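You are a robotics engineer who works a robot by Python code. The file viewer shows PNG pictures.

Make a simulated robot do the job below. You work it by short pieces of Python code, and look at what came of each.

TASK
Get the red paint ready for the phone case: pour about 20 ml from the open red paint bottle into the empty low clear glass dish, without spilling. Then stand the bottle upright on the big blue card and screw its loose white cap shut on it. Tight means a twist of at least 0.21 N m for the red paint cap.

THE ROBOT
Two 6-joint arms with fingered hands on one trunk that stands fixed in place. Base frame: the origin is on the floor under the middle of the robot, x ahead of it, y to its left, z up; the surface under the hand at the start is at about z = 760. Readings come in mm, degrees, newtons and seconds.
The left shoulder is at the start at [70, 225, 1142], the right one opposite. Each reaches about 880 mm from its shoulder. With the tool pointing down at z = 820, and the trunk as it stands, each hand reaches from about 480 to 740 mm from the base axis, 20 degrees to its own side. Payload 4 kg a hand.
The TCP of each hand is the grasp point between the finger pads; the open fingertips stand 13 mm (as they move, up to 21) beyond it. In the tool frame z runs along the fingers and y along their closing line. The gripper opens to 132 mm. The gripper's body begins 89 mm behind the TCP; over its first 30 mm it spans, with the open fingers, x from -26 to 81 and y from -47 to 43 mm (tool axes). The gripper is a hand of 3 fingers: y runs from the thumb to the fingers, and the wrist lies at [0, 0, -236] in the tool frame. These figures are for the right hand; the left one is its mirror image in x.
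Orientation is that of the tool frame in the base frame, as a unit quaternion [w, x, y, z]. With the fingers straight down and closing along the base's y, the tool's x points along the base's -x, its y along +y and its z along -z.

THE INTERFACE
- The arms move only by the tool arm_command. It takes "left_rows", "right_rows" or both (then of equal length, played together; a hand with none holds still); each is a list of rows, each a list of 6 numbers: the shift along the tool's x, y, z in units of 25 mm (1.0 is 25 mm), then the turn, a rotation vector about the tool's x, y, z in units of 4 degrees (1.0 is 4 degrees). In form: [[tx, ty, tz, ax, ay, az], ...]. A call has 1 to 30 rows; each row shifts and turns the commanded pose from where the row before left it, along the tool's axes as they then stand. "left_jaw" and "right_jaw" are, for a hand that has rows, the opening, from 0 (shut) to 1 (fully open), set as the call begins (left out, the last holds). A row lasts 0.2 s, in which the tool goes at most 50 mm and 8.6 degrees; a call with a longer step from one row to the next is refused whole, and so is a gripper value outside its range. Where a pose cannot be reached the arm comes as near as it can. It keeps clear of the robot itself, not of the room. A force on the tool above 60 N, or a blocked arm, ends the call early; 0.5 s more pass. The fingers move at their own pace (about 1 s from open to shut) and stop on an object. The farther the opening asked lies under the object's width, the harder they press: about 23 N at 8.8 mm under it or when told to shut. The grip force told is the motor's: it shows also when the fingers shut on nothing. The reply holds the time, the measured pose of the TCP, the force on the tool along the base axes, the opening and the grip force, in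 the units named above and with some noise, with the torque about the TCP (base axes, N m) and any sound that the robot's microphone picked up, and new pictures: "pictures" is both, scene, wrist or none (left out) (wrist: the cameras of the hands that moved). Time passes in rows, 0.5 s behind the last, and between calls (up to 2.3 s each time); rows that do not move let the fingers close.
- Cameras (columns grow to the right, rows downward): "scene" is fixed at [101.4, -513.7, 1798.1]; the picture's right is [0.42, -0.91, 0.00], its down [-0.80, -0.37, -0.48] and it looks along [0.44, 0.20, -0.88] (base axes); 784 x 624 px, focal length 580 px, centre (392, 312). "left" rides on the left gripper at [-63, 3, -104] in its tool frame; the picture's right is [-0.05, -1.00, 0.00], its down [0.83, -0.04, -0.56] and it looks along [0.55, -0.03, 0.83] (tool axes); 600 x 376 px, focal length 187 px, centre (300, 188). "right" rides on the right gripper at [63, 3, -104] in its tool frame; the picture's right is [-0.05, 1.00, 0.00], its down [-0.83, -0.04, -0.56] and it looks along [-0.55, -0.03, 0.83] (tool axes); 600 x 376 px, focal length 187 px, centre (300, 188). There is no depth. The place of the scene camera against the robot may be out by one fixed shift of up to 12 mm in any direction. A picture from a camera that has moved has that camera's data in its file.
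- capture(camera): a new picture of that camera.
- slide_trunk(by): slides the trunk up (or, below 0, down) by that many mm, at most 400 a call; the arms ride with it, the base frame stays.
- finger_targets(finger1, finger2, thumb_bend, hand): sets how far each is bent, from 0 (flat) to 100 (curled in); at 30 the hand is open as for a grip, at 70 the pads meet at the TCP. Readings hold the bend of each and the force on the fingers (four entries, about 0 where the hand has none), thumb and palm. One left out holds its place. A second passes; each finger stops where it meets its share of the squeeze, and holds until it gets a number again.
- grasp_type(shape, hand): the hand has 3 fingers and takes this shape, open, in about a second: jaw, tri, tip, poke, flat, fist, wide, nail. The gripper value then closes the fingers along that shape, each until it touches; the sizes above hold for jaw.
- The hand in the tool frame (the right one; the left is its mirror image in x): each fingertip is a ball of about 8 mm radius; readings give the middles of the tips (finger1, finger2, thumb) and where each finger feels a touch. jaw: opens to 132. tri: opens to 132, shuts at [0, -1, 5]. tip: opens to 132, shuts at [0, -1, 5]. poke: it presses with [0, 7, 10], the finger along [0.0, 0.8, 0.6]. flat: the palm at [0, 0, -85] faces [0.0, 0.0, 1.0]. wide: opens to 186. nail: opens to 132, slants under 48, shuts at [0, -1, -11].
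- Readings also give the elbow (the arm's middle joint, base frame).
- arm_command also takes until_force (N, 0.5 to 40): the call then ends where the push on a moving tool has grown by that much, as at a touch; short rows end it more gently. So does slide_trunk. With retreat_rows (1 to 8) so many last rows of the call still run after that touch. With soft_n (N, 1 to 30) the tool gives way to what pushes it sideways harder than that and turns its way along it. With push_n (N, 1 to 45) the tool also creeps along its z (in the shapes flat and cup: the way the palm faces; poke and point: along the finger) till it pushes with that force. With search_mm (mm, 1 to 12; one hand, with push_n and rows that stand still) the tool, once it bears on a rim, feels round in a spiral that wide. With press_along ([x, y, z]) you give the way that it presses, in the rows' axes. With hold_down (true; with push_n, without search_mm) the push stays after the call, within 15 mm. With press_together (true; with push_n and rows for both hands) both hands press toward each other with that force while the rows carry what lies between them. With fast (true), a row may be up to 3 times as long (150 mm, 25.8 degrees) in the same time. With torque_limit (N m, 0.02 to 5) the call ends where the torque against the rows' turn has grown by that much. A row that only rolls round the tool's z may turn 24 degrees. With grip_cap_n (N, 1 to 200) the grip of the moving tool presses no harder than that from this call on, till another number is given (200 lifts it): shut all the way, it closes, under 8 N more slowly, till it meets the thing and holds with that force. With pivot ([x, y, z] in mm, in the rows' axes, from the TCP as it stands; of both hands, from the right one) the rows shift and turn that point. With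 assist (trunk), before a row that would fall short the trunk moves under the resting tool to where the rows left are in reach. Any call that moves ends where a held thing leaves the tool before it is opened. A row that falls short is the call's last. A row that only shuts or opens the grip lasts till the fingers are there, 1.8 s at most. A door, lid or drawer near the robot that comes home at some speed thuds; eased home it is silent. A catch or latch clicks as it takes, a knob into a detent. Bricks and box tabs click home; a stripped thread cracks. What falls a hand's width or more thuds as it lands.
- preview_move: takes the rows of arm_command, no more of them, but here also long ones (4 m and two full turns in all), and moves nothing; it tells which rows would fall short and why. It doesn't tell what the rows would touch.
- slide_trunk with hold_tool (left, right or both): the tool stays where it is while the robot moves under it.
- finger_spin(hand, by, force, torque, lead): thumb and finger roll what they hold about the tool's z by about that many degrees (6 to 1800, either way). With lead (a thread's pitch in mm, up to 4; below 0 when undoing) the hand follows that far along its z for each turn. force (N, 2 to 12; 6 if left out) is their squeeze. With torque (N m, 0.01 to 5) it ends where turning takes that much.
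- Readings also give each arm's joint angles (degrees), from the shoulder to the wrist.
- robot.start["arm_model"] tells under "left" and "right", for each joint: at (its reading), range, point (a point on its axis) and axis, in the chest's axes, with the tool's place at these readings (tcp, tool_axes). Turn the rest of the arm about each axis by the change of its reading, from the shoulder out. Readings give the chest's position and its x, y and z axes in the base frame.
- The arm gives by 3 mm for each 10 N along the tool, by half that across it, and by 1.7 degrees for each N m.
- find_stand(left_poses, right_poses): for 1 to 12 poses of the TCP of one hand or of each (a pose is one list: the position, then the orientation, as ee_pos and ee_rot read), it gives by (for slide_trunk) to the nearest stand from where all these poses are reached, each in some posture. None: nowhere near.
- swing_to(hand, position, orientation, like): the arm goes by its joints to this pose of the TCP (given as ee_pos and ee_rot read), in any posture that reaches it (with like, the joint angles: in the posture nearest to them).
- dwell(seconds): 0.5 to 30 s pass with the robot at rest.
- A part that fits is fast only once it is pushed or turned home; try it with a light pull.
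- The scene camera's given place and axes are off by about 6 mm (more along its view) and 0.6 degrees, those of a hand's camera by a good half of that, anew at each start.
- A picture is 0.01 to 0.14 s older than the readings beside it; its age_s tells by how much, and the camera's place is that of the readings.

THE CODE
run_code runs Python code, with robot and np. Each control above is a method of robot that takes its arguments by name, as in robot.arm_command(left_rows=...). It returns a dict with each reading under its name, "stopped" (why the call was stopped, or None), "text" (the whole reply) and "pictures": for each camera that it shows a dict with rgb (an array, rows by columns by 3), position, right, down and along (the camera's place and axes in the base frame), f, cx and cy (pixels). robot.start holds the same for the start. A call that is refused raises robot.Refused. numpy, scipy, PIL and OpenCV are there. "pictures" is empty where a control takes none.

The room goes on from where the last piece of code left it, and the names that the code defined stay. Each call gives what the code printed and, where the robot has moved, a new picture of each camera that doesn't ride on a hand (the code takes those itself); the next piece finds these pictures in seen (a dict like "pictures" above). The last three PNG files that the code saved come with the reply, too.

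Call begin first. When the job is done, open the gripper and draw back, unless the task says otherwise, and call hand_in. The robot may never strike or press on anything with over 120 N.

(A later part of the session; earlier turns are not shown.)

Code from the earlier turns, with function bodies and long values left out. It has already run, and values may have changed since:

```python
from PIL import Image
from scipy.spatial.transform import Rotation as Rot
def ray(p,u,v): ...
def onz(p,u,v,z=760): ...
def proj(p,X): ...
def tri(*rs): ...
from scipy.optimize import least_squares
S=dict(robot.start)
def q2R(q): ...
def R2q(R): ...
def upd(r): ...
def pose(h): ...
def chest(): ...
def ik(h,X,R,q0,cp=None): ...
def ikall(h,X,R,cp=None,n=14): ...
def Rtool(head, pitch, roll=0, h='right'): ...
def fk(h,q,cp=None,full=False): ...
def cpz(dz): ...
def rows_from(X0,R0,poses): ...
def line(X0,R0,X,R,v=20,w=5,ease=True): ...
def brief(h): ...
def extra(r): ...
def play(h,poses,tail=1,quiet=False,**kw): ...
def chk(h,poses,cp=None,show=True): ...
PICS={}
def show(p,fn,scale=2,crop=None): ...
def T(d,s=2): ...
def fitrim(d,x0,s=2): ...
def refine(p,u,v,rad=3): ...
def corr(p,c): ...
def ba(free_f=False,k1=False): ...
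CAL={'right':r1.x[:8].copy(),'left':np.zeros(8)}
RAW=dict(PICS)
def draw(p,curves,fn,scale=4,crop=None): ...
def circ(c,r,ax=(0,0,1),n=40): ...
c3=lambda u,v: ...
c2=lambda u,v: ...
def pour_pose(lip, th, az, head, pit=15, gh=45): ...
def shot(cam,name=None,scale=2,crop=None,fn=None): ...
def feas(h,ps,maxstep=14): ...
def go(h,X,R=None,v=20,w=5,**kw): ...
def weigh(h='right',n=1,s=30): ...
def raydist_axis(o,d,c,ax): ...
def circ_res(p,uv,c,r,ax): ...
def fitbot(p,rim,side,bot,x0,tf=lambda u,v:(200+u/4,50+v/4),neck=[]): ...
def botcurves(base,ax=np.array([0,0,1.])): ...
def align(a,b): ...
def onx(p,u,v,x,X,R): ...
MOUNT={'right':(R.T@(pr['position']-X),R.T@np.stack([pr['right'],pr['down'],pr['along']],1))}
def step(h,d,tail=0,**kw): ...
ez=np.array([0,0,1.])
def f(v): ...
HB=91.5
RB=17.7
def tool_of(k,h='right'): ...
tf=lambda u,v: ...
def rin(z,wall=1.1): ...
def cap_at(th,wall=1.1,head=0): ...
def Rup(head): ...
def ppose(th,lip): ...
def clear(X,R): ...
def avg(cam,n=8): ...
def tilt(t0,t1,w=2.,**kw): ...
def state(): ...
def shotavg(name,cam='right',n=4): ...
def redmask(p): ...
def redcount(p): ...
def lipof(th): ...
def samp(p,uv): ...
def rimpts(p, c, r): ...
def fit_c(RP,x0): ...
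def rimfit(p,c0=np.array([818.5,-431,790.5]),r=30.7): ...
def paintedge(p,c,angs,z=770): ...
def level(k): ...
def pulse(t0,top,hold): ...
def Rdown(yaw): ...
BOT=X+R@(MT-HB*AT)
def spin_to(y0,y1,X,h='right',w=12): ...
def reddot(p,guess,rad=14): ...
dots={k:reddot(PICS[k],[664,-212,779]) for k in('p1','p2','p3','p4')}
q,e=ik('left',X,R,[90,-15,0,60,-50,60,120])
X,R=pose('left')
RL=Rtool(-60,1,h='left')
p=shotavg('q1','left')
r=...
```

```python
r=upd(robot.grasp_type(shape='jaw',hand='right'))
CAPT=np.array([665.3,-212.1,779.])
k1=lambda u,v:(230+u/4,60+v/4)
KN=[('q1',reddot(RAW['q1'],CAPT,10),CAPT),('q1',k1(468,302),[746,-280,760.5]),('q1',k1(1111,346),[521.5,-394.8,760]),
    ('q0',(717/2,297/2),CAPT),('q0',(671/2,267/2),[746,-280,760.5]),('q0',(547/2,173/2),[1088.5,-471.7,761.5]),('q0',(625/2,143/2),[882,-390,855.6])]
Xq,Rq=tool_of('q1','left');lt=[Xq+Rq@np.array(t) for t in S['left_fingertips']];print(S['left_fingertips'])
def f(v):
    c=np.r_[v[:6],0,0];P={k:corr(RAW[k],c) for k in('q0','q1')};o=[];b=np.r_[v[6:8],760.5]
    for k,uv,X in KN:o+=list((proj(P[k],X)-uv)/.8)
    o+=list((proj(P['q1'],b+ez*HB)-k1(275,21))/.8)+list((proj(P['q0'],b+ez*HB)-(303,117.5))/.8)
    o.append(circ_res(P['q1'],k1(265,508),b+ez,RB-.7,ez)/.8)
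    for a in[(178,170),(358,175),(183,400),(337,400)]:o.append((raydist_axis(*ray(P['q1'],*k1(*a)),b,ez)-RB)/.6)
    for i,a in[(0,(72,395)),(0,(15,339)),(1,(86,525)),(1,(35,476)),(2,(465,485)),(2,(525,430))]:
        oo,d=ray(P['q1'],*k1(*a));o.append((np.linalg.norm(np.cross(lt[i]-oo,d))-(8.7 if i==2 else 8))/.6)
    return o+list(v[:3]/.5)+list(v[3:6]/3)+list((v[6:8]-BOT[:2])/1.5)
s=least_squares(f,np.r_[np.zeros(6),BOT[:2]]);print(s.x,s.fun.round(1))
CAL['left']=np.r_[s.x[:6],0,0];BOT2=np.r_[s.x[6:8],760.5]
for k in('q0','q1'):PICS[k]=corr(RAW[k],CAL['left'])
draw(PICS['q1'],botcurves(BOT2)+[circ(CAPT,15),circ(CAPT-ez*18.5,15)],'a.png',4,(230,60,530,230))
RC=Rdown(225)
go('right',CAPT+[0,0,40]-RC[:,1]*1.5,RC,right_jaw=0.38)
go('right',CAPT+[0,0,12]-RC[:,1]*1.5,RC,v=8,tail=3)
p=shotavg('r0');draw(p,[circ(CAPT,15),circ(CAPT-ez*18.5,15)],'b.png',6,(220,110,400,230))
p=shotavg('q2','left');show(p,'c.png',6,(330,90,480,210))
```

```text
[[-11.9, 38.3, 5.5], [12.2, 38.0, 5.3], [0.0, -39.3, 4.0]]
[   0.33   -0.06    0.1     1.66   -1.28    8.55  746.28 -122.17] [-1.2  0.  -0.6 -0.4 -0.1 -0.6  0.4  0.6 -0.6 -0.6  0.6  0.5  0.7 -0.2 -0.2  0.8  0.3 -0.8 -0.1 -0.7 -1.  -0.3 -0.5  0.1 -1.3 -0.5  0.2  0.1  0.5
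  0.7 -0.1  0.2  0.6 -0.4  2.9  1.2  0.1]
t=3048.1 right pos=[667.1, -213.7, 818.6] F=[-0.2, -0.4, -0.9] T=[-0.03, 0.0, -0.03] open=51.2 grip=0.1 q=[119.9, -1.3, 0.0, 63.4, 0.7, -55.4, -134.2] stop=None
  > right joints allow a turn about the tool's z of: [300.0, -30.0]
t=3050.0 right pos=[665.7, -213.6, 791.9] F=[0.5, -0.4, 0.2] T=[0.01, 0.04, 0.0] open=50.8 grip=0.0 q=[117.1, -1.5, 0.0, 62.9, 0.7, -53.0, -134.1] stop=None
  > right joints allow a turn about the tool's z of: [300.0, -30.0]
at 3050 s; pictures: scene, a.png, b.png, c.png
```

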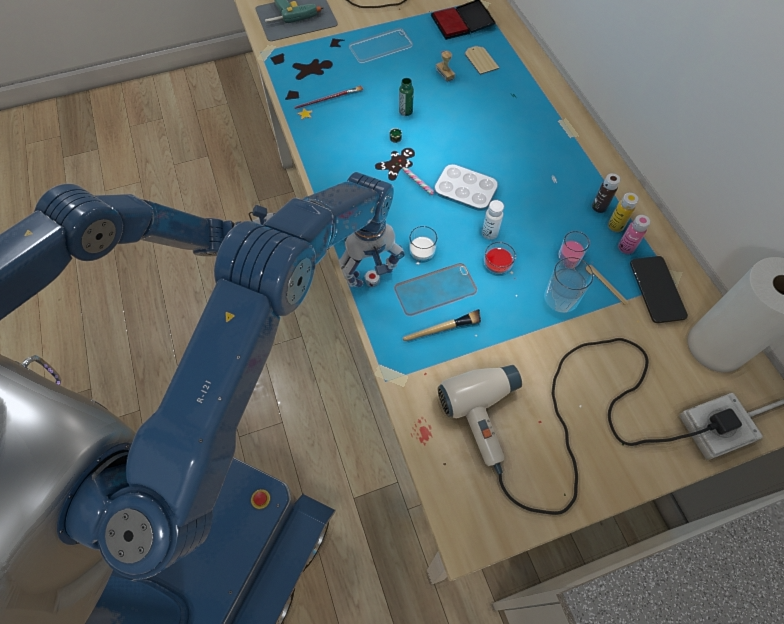

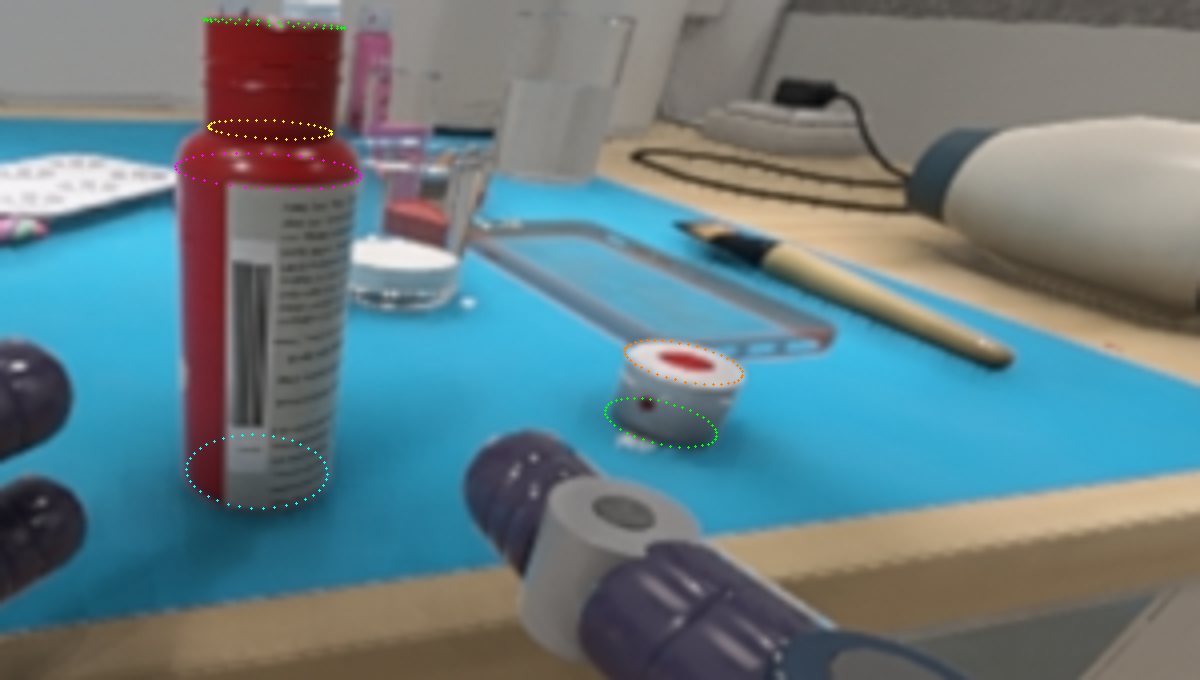

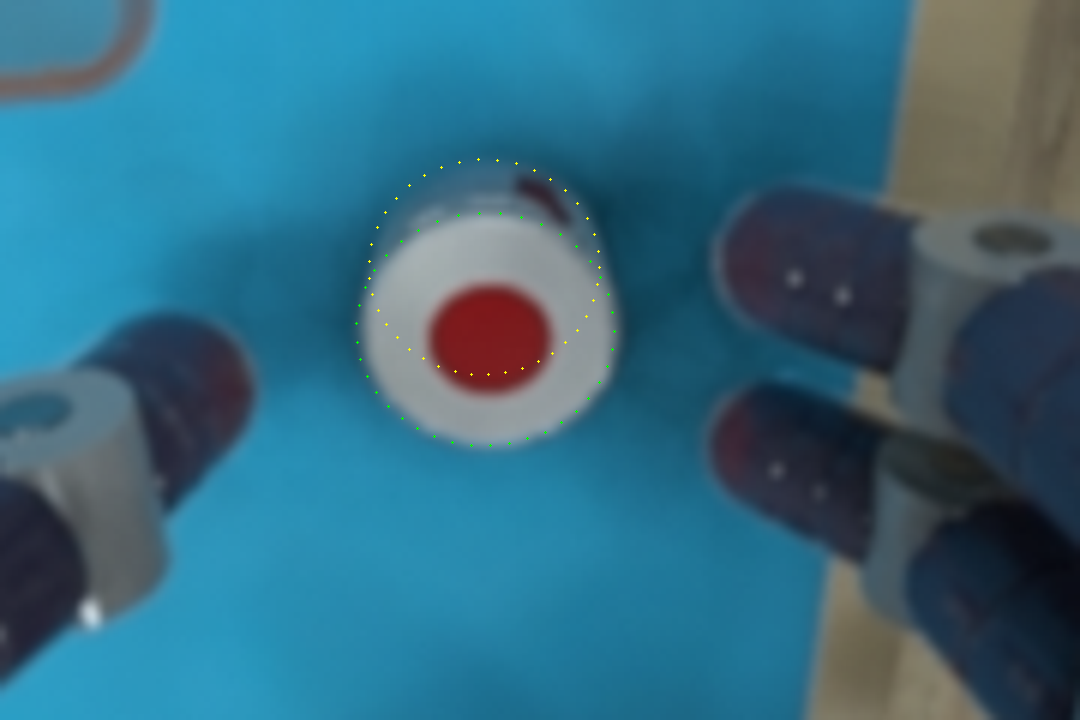

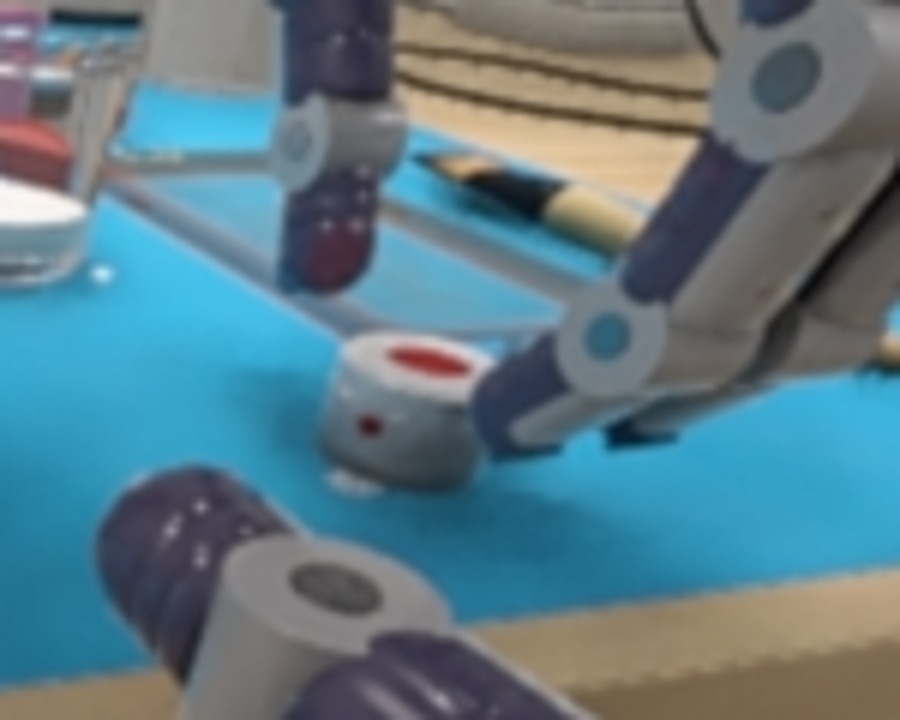

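```python
def steps(h,d,n,tail=2,**kw):
    R=pose(h)[1];row=list(map(float,np.r_[R.T@np.array(d,float)/25/n,0,0,0]))
    r=upd(robot.arm_command(**{h+'_rows':[row]*n+[[0.]*6]*tail},**kw));print(brief(h));return r
steps('right',[0,0,-14.5],5)
r=upd(robot.arm_command(right_rows=[[0]*6]*8,right_jaw=0,grip_cap_n=6))
print(S['right_finger forces'],S.get('right_touch'),S['right_fingertips'],S['right_mean force'],S['right_opening'])
r=upd(robot.arm_command(right_rows=[[0]*6]*6,right_jaw=0,grip_cap_n=20))
print(S['right_finger forces'],S.get('right_touch'),S['right_fingertips'],S['right_mean force'],S['right_opening'])
p=shotavg('r1');draw(p,[circ(CAPT,15),circ(CAPT-ez*18.5,15)],'b.png',6,(220,110,400,230))
p=shotavg('q3','left');show(p,'c.png',6,(330,90,480,210))
```

```text
t=3051.5 right pos=[666.6, -212.7, 777.2] F=[0.6, -0.5, -0.1] T=[0.02, -0.03, 0.04] open=50.8 grip=0.0 q=[115.2, -1.4, 0.0, 62.1, 0.6, -51.9, -134.1] stop=None
[2.5, 2.6, 0.0, 0.0, 5.3, 0.0] [[8.0, 12.3, 3.3], [-8.1, 12.1, 4.1], [-0.5, -13.1, 2.7]] [[12.7, 16.6, 4.8], [-12.9, 17.7, 4.5], [0.8, -20.4, 3.2]] [-0.04, -0.05, -0.05] 22.5
[8.7, 8.8, 0.0, 0.0, 17.2, 0.0] [[7.1, 12.1, 4.4], [-7.8, 13.5, 3.6], [-1.0, -12.4, 3.8]] [[12.7, 16.6, 4.8], [-12.1, 16.4, 4.8], [-0.5, -18.9, 2.9]] [-0.21, 0.13, -0.01] 21.7
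at 3056 s; pictures: scene, b.png, c.png
```

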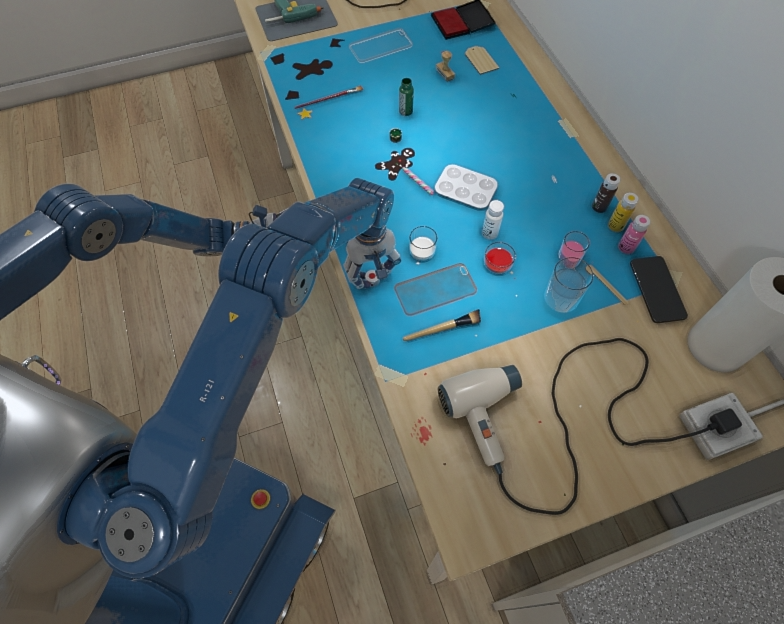

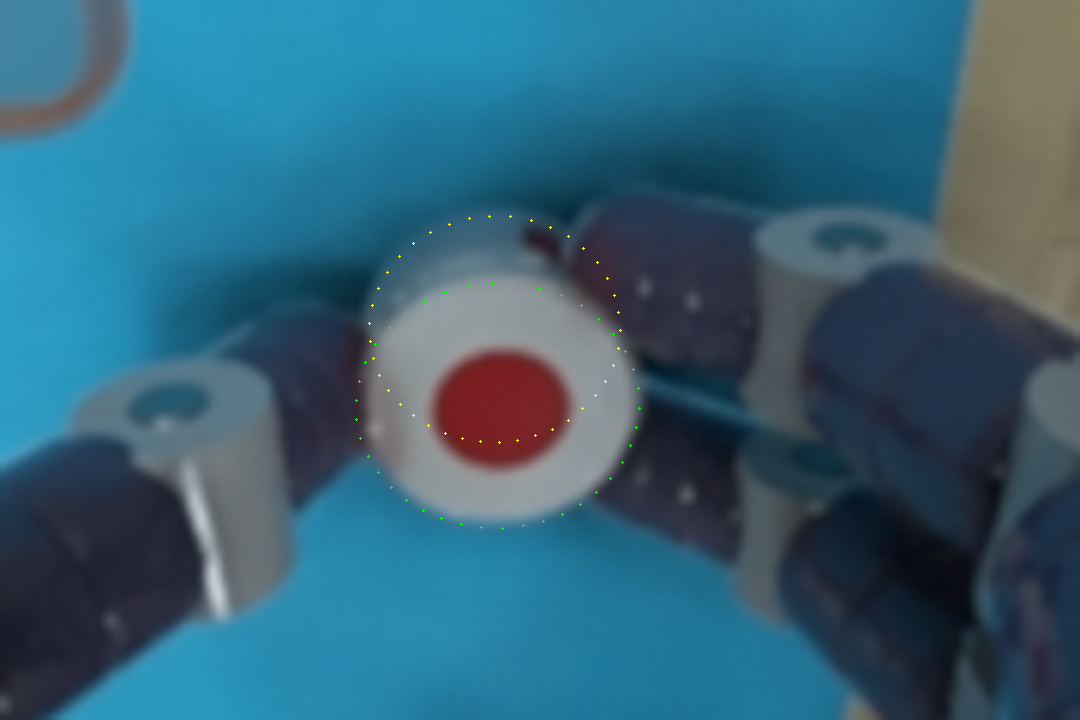

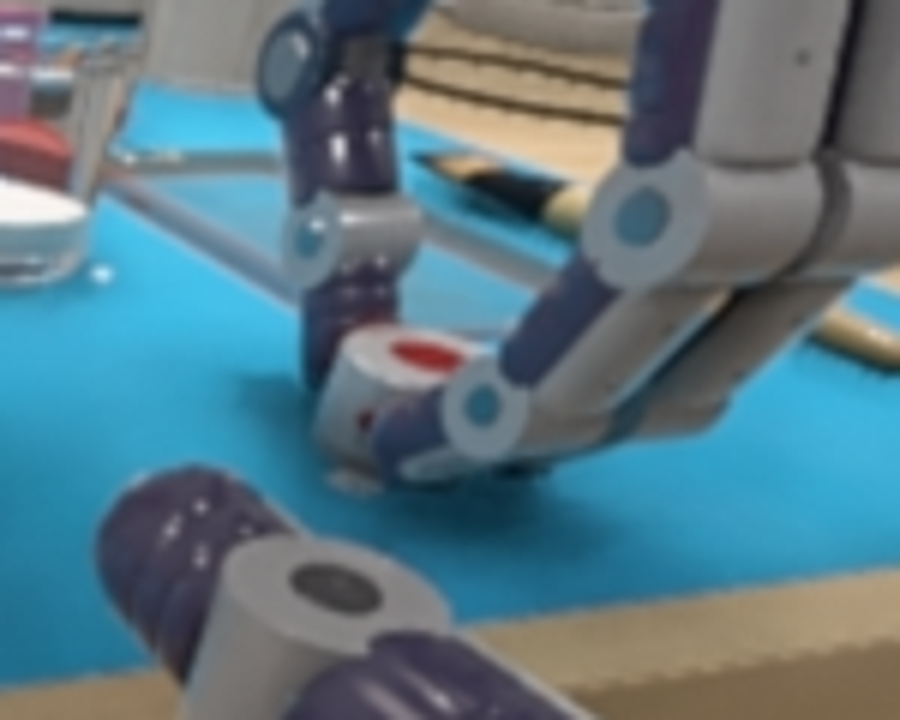

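```python
X,R=pose('right')
go('right',X+[0,0,30],R,v=8)
go('right',[650,-235,905],RC,v=20,tail=2)
print(S['right_finger forces'],S['right_touch'])
p=shotavg('r2');show(p,'b.png',6,(220,110,400,230))
go('left',BOT2+[0,0,34]-RL[:,2]*4.3,RL,v=8,tail=3)
p=shotavg('q4','left');draw(p,botcurves(BOT2),'a.png',4,(190,20,410,250))
X,R=tool_of('q4','left');print(R.T@(BOT2+[0,0,34]-X),pose('left')[0],X)
```

```text
t=3057.5 right pos=[665.2, -213.8, 806.7] F=[-0.1, 0.0, -0.4] T=[-0.01, 0.02, 0.0] open=21.7 grip=19.8 q=[118.9, -1.4, 0.0, 63.6, 0.7, -54.1, -134.1] stop=None
  > right joints allow a turn about the tool's z of: [300.0, -30.0]
t=3059.6 right pos=[650.6, -234.8, 905.7] F=[-0.7, 0.7, 0.6] T=[-0.03, 0.02, 0.01] open=21.7 grip=20.0 q=[131.3, 1.4, 0.0, 68.4, -0.5, -61.9, -135.7] stop=None
  > right joints allow a turn about the tool's z of: [300.0, -30.0]
[9.0, 9.0, 0.0, 0.1, 17.0, 0.0] [[7.0, 12.7, 3.5], [-8.0, 13.0, 4.2], [0.3, -12.5, 3.4]]
t=3062.3 left pos=[745.2, -118.0, 793.7] F=[1.0, -0.8, 0.1] T=[0.02, -0.01, 0.01] open=59.5 grip=0.1 q=[83.5, -13.6, 0.0, 39.8, -56.9, 60.3, 123.5] stop=None
  > left joints allow a turn about the tool's z of: [300.0, -40.0]
[-1.49 -0.38  4.45] [ 745.2 -118.   793.7] [ 744.41 -118.09  793.09]
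at 3062 s; pictures: scene, b.png, a.png
```

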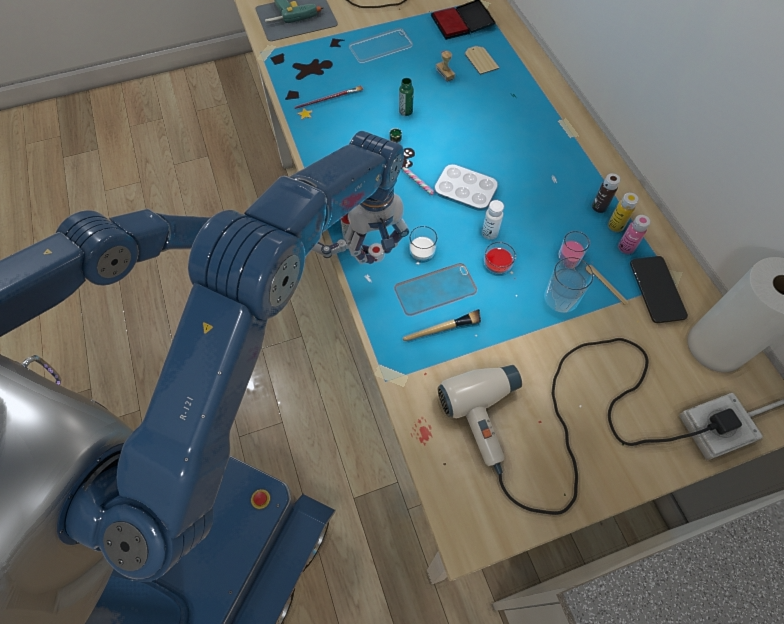

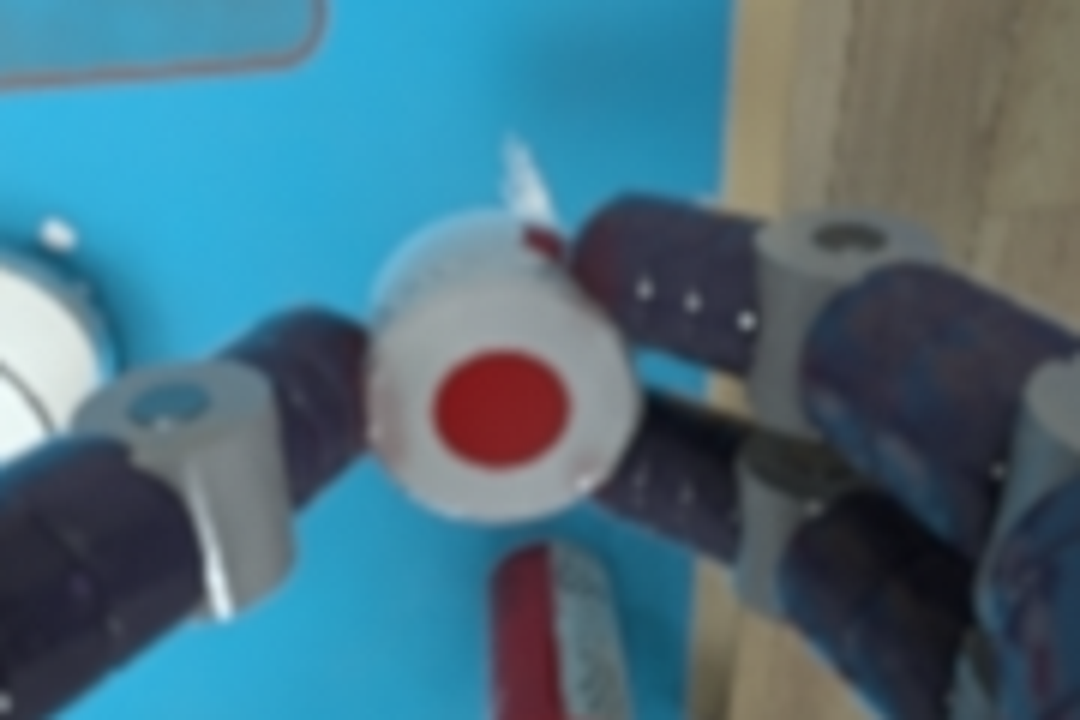

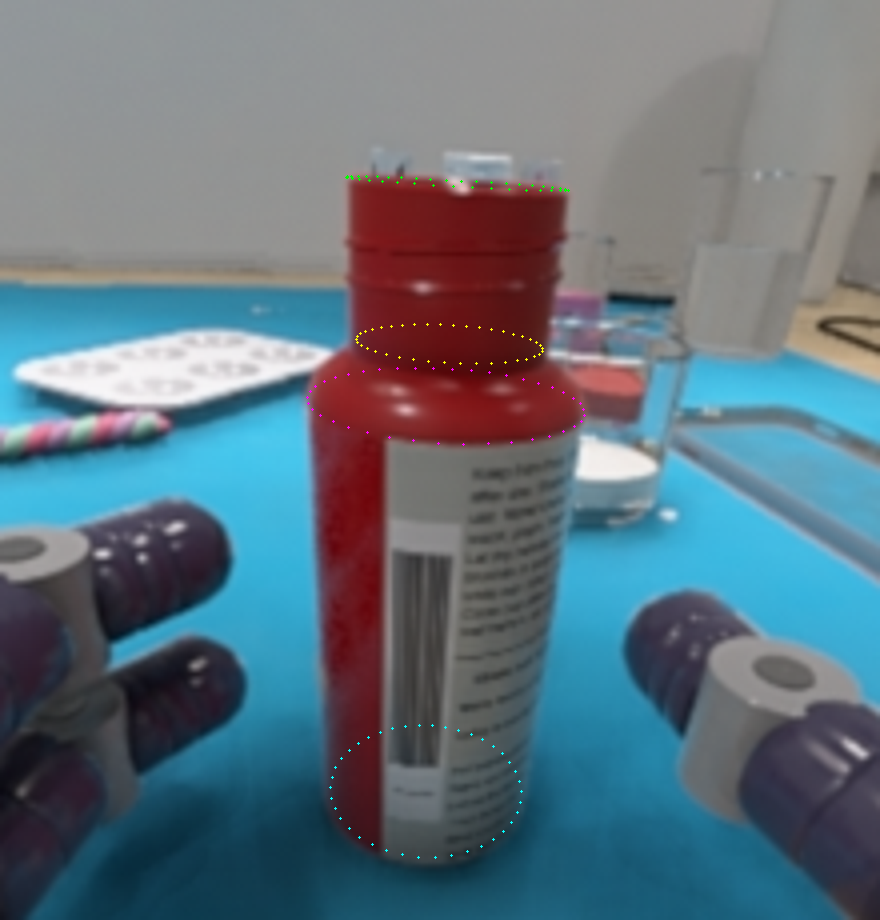

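```python
r=upd(robot.arm_command(left_rows=[[0]*6]*8,left_jaw=0,grip_cap_n=6))
print(S['left_finger forces'],S.get('left_touch'),S['left_mean force'],S['left_opening'])
r=upd(robot.arm_command(left_rows=[[0]*6]*6,left_jaw=0,grip_cap_n=15))
print(S['left_finger forces'],S.get('left_touch'),S['left_mean force'],S['left_opening'])
cr=lambda k:PICS[k]['rgb'][50:250,250:350]
shotavg('q5','left')
steps('left',[0,0,8],4)
shotavg('q6','left')
X,R=pose('left')
R2=Rot.from_euler('z',-6,degrees=True).as_matrix()@R
go('left',X+[-58,-53,0],R2,v=10,w=1,tail=3)
shotavg('q7','left')
Image.fromarray(np.hstack([cr(k) for k in('q5','q6','q7')])).resize((1200,800),Image.BICUBIC).save('a.png')
```

```text
[2.6, 2.6, 0.0, 0.0, 5.1, 0.1] [[-11.9, 17.7, 3.7], [12.2, 18.2, 4.0], [0.5, -15.6, 5.0]] [-0.08, -0.04, 0.12] 30.1
[6.6, 6.4, 0.0, 0.0, 13.0, 0.1] [[-11.2, 18.4, 3.7], [11.9, 17.9, 3.7], [0.3, -16.0, 4.1]] [0.04, 0.13, -0.07] 30.1
t=3068.0 left pos=[745.3, -118.1, 800.7] F=[-0.5, -0.4, -0.3] T=[-0.01, 0.0, -0.04] open=30.1 grip=14.6 q=[85.6, -13.8, 0.0, 42.4, -56.2, 60.8, 123.0] stop=None
t=3070.7 left pos=[686.3, -171.8, 802.6] F=[0.6, 0.6, -0.7] T=[0.0, 0.01, 0.05] open=30.1 grip=14.6 q=[90.3, -19.7, 0.0, 53.6, -53.2, 65.4, 117.9] stop=None
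  > left joints allow a turn about the tool's z of: [290.0, -50.0]
at 3071 s; pictures: scene, a.png
```

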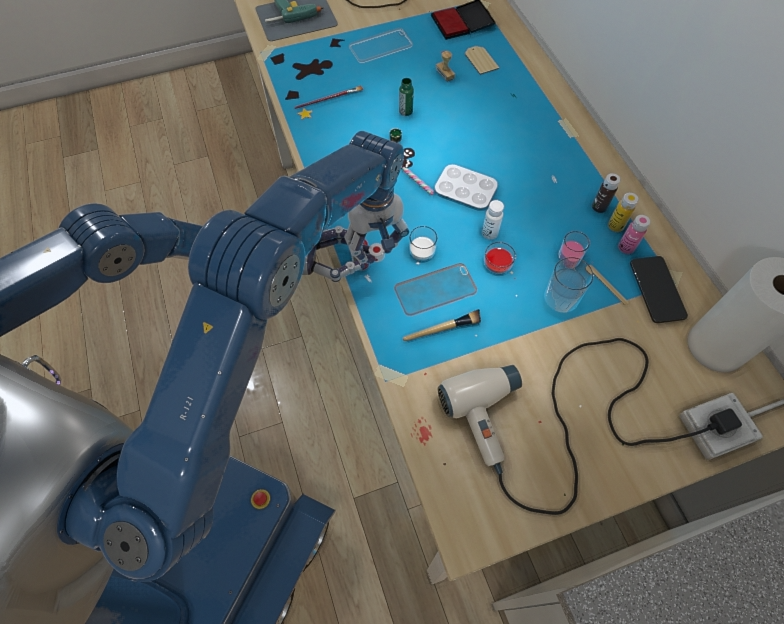

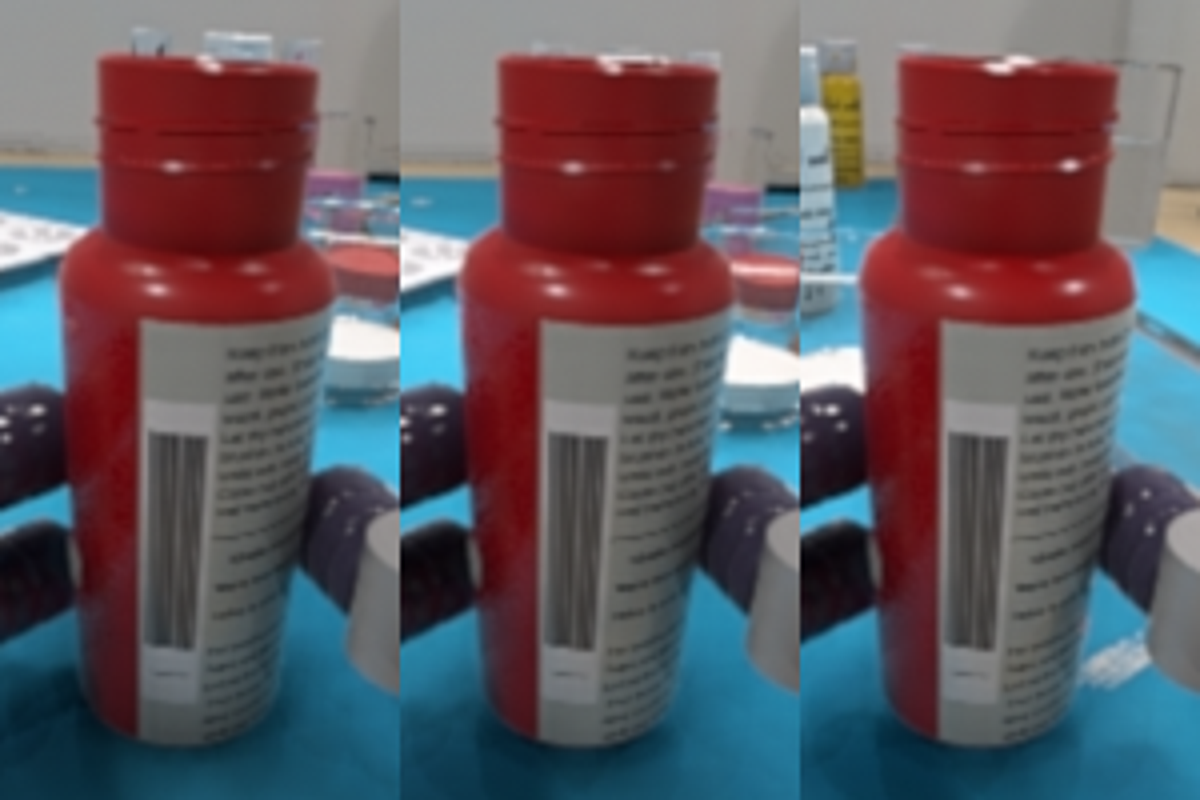

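```python
steps('left',[0,0,-5.5],3)
for i in range(12):
    step('left',[0,0,-.5]); upd(robot.dwell(seconds=2))
    print(S['left_ee_pos'],S['left_mean force'])
    if S['left_mean force'][2]>0.2: break
r=upd(robot.arm_command(left_rows=[[0]*6]*6,left_jaw=0,grip_cap_n=200))
print(S['left_finger forces'],S.get('left_touch'),S['left_mean force'],S['left_opening'],S['left_gripper_force'])
p=shotavg('q8','left');X,R=tool_of('q8','left')
tf=lambda u,v:(250+(u-800)/4,50+v/4)
m=fitbot(p,[(899,57),(1119,68)],[(861,280),(1137,290),(876,520),(1110,440),(885,660),(1084,660)],[(985,745)],X+[0,0,58],tf);print(m)
BOT3=np.r_[(m[0]-m[1]*HB/2)[:2],760.5];print(BOT3,X+R[:,2]*4.3)
draw(p,botcurves(BOT3),'a.png',4,(190,20,410,250))
p=shotavg('r3');draw(p,botcurves(BOT3),'b.png',3,(150,100,500,340))
```

```text
t=3071.8 left pos=[686.8, -171.3, 798.0] F=[-0.1, -0.7, -1.0] T=[-0.04, 0.03, 0.02] open=30.1 grip=15.2 q=[89.2, -19.4, 0.0, 52.3, -53.7, 65.2, 118.0] stop=None
[686.8, -172.3, 797.2] [-0.14, 0.09, -0.35]
[686.8, -172.3, 797.2] [-0.09, 0.02, -0.37]
[685.7, -171.1, 796.1] [-0.06, -0.3, -0.52]
[685.7, -171.1, 796.1] [-0.24, 0.09, -0.45]
[685.7, -171.1, 796.1] [0.2, -0.04, -0.56]
[686.3, -172.5, 794.0] [-0.06, 0.24, -0.49]
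[685.0, -170.7, 793.8] [0.05, -0.03, -0.22]
[685.0, -170.7, 793.8] [-0.12, 0.2, -0.49]
[685.2, -170.7, 793.6] [0.26, 0.16, 1.67]
[10.4, 10.8, 0.1, 0.0, 20.8, 0.0] [[-11.8, 18.0, 4.4], [11.7, 18.2, 4.5], [-0.6, -16.1, 4.6]] [0.21, -0.1, 1.17] 29.5 22.6
(array([ 688.27, -176.48,  851.84]), array([ 0.02, -0.03,  1.  ]), array([-0.1, -0.4,  0.6,  0.1,  0.1, -0.5, -1.4, -0.9, -0.6]))
[ 687.28 -175.21  760.5 ] [ 686.8  -175.23  792.95]
at 3095 s; pictures: scene, a.png, b.png
```

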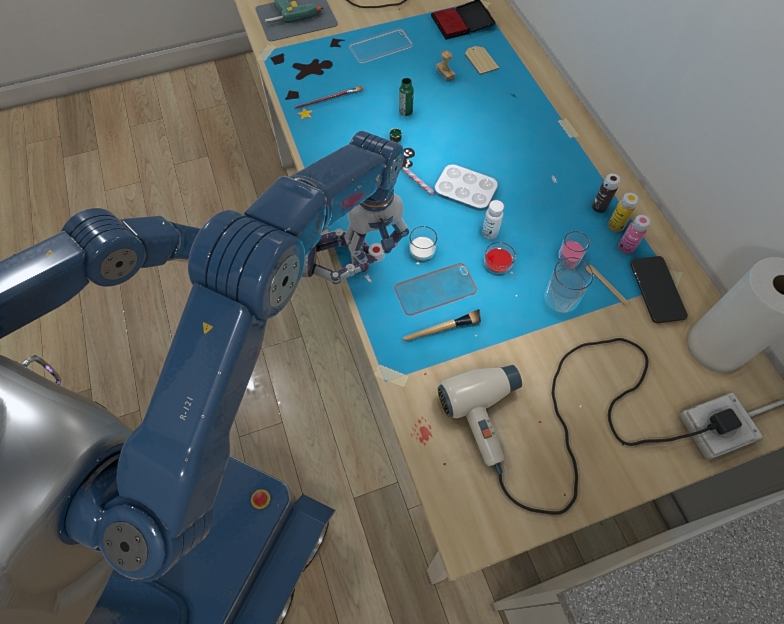

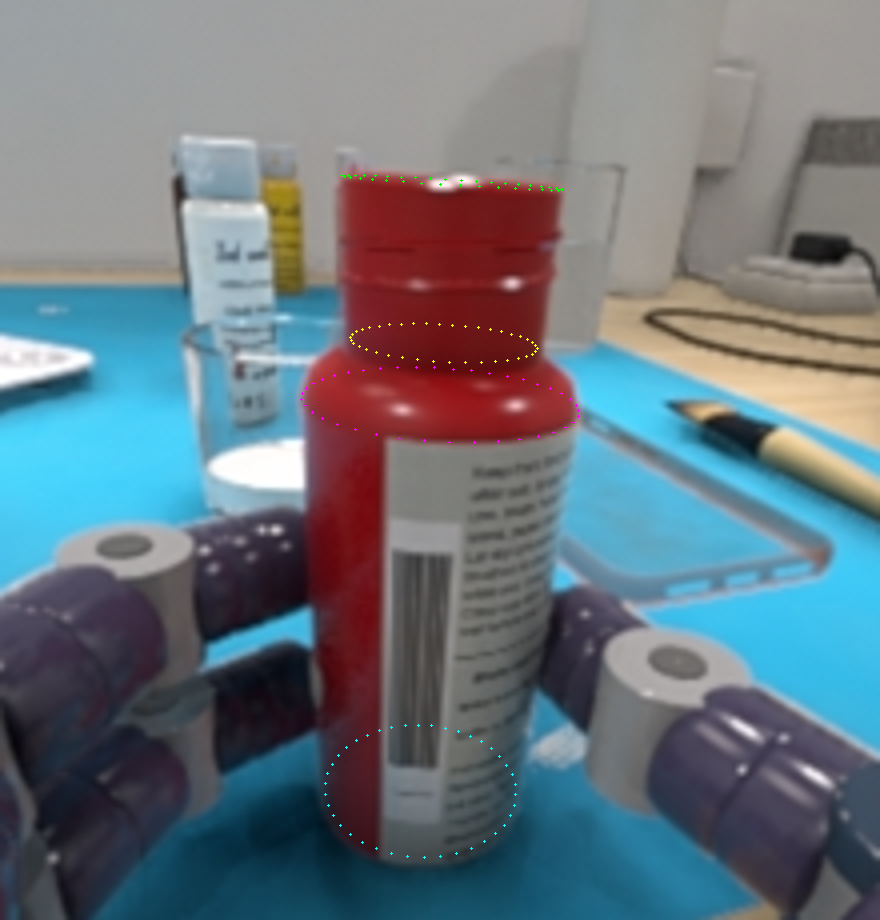

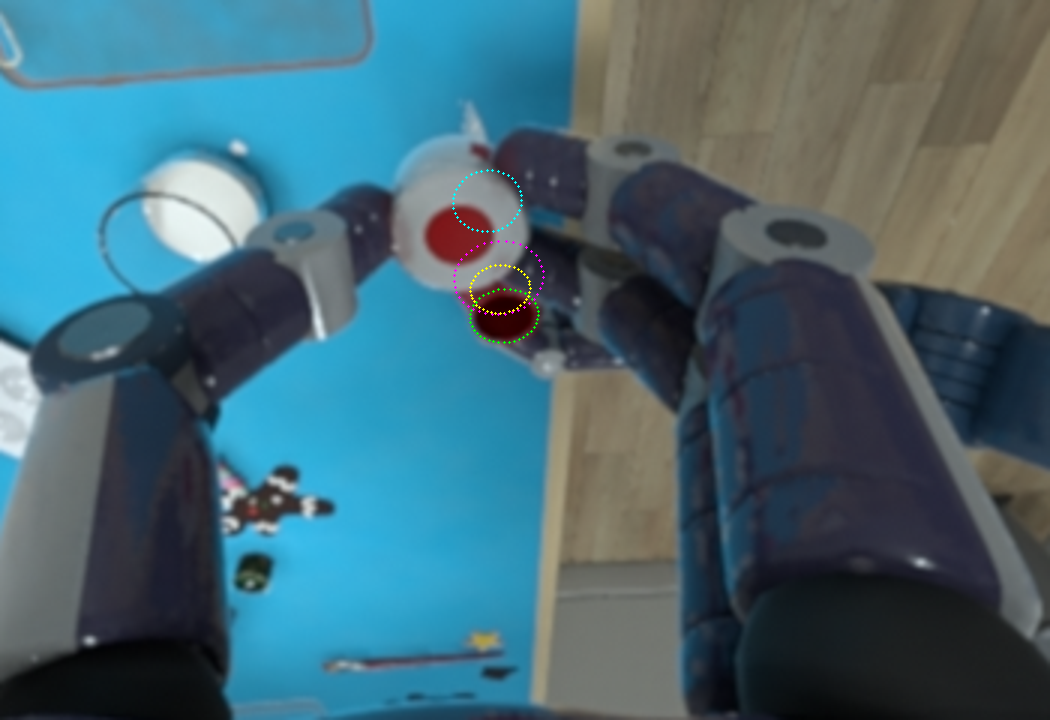

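```python
p=PICS['r3'];X,R=tool_of('r3');uv=reddot(p,X+R@np.array([0,1,-2.]),13);o,d=ray(p,*uv);o=R.T@(o-X);d=R.T@d
print('dot in tool at z=-2.2',o+d*(-2.2-o[2])/d[2])
MOUTH=BOT3+ez*HB
go('right',MOUTH+[0,0,50]-RC[:,1]*1.2,RC,v=15)
go('right',MOUTH+[0,0,22.5]-RC[:,1]*1.2,RC,v=6,tail=3)
def capcurves(k='right'):
    X,R=pose('right');return [circ(X+R@np.array([0,1.2,z]),15,R[:,2]) for z in(-2.2,16.3)]
p=shotavg('s0','left');show(p,'a.png',8,(235,0,365,125))
p=shotavg('r4');draw(p,botcurves(BOT3)[:3],'b.png',8,(240,110,370,210))
```

```text
dot in tool at z=-2.2 [-1.41  0.92 -2.2 ]
t=3096.3 right pos=[687.7, -174.3, 902.3] F=[0.2, 0.3, -0.2] T=[0.0, 0.0, 0.01] open=21.7 grip=20.7 q=[122.3, -5.3, 0.0, 51.6, 2.7, -69.5, -131.8] stop=None
  > right joints allow a turn about the tool's z of: [300.0, -40.0]
t=3099.0 right pos=[688.3, -176.3, 874.5] F=[-0.1, -0.4, -0.5] T=[-0.01, 0.0, 0.05] open=21.2 grip=20.3 q=[120.2, -5.1, 0.0, 52.7, 2.8, -66.2, -131.4] stop=None
  > right joints allow a turn about the tool's z of: [300.0, -40.0]
at 3099 s; pictures: scene, a.png, b.png
```

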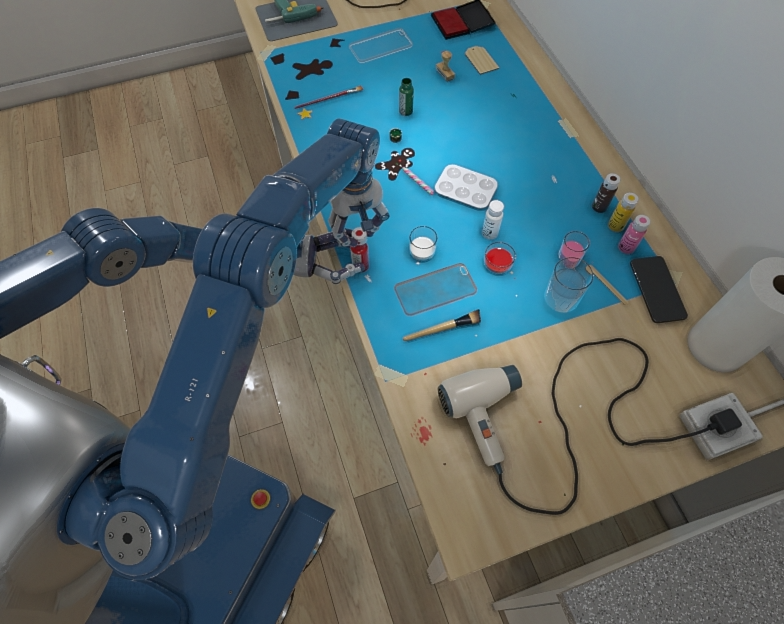

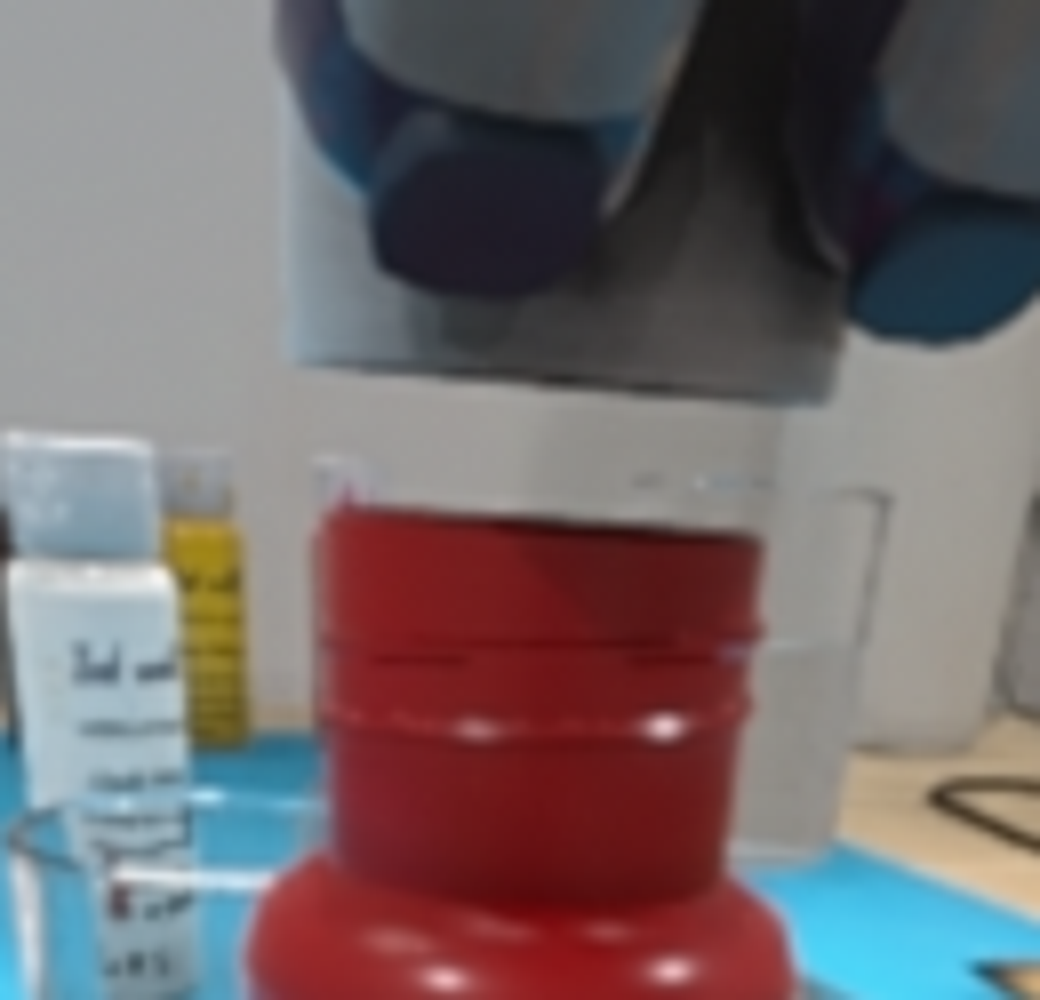

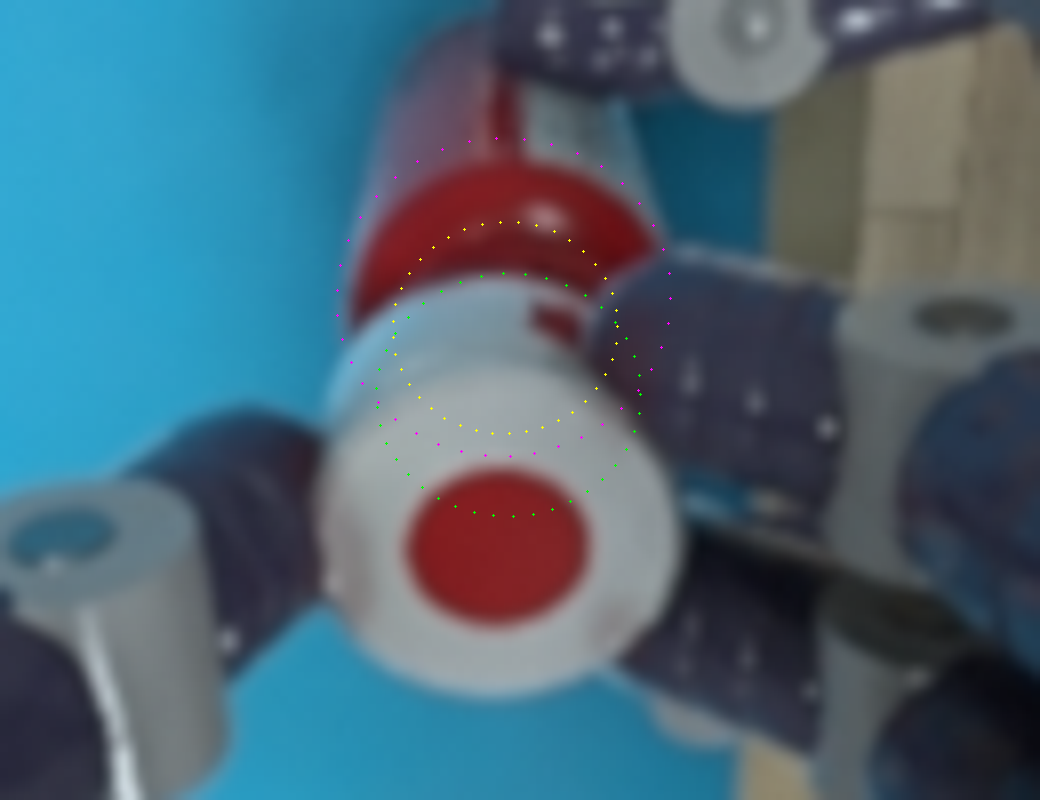

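```python
def roll(deg,tail=3,per=15,**kw):
    n=int(np.ceil(abs(deg)/per));r=upd(robot.arm_command(right_rows=[[0,0,0,0,0,deg/n/4]]*n+[[0]*6]*tail,**kw));return r
RS=[pose('right')]
for i in(1,2,3):
    roll(90);RS.append(pose('right'));shotavg('s%d'%i,'left');shotavg('r%d'%(4+i));print(brief('right'))
cr=lambda k:PICS[k]['rgb'][0:90,245:355]
Image.fromarray(np.vstack([np.hstack([cr('s0'),cr('s1')]),np.hstack([cr('s2'),cr('s3')])])).resize((220*6,180*6),Image.BICUBIC).save('a.png')
cr=lambda k:PICS[k]['rgb'][110:210,255:355]
Image.fromarray(np.vstack([np.hstack([cr('r4'),cr('r5')]),np.hstack([cr('r6'),cr('r7')])])).resize((200*6,200*6),Image.BICUBIC).save('b.png')
for X,R in RS:print(X,R[:,2].round(4).tolist())
```

```text
t=3101.4 right pos=[689.4, -177.0, 872.4] F=[-0.2, -0.7, 0.2] T=[0.01, 0.03, 0.0] open=21.2 grip=20.2 q=[120.1, -5.1, 0.0, 52.7, 2.7, -66.1, -41.7] stop=None
t=3103.3 right pos=[688.4, -177.4, 875.5] F=[1.0, -0.3, -0.7] T=[0.01, 0.01, -0.03] open=21.2 grip=19.8 q=[120.1, -5.0, 0.0, 52.6, 2.7, -66.2, 48.5] stop=None
t=3105.2 right pos=[689.1, -178.3, 875.4] F=[0.6, -0.1, -0.1] T=[0.01, 0.0, 0.04] open=21.2 grip=20.1 q=[120.1, -5.0, 0.0, 52.5, 2.7, -66.3, 138.4] stop=None
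[ 688.3 -176.3  874.5] [0.0037, 0.0015, -1.0]
[ 689.4 -177.   872.4] [0.0026, 0.0011, -1.0]
[ 688.4 -177.4  875.5] [0.0026, -0.0011, -1.0]
[ 689.1 -178.3  875.4] [0.0018, -0.0008, -1.0]
at 3105 s; pictures: scene, a.png, b.png
```

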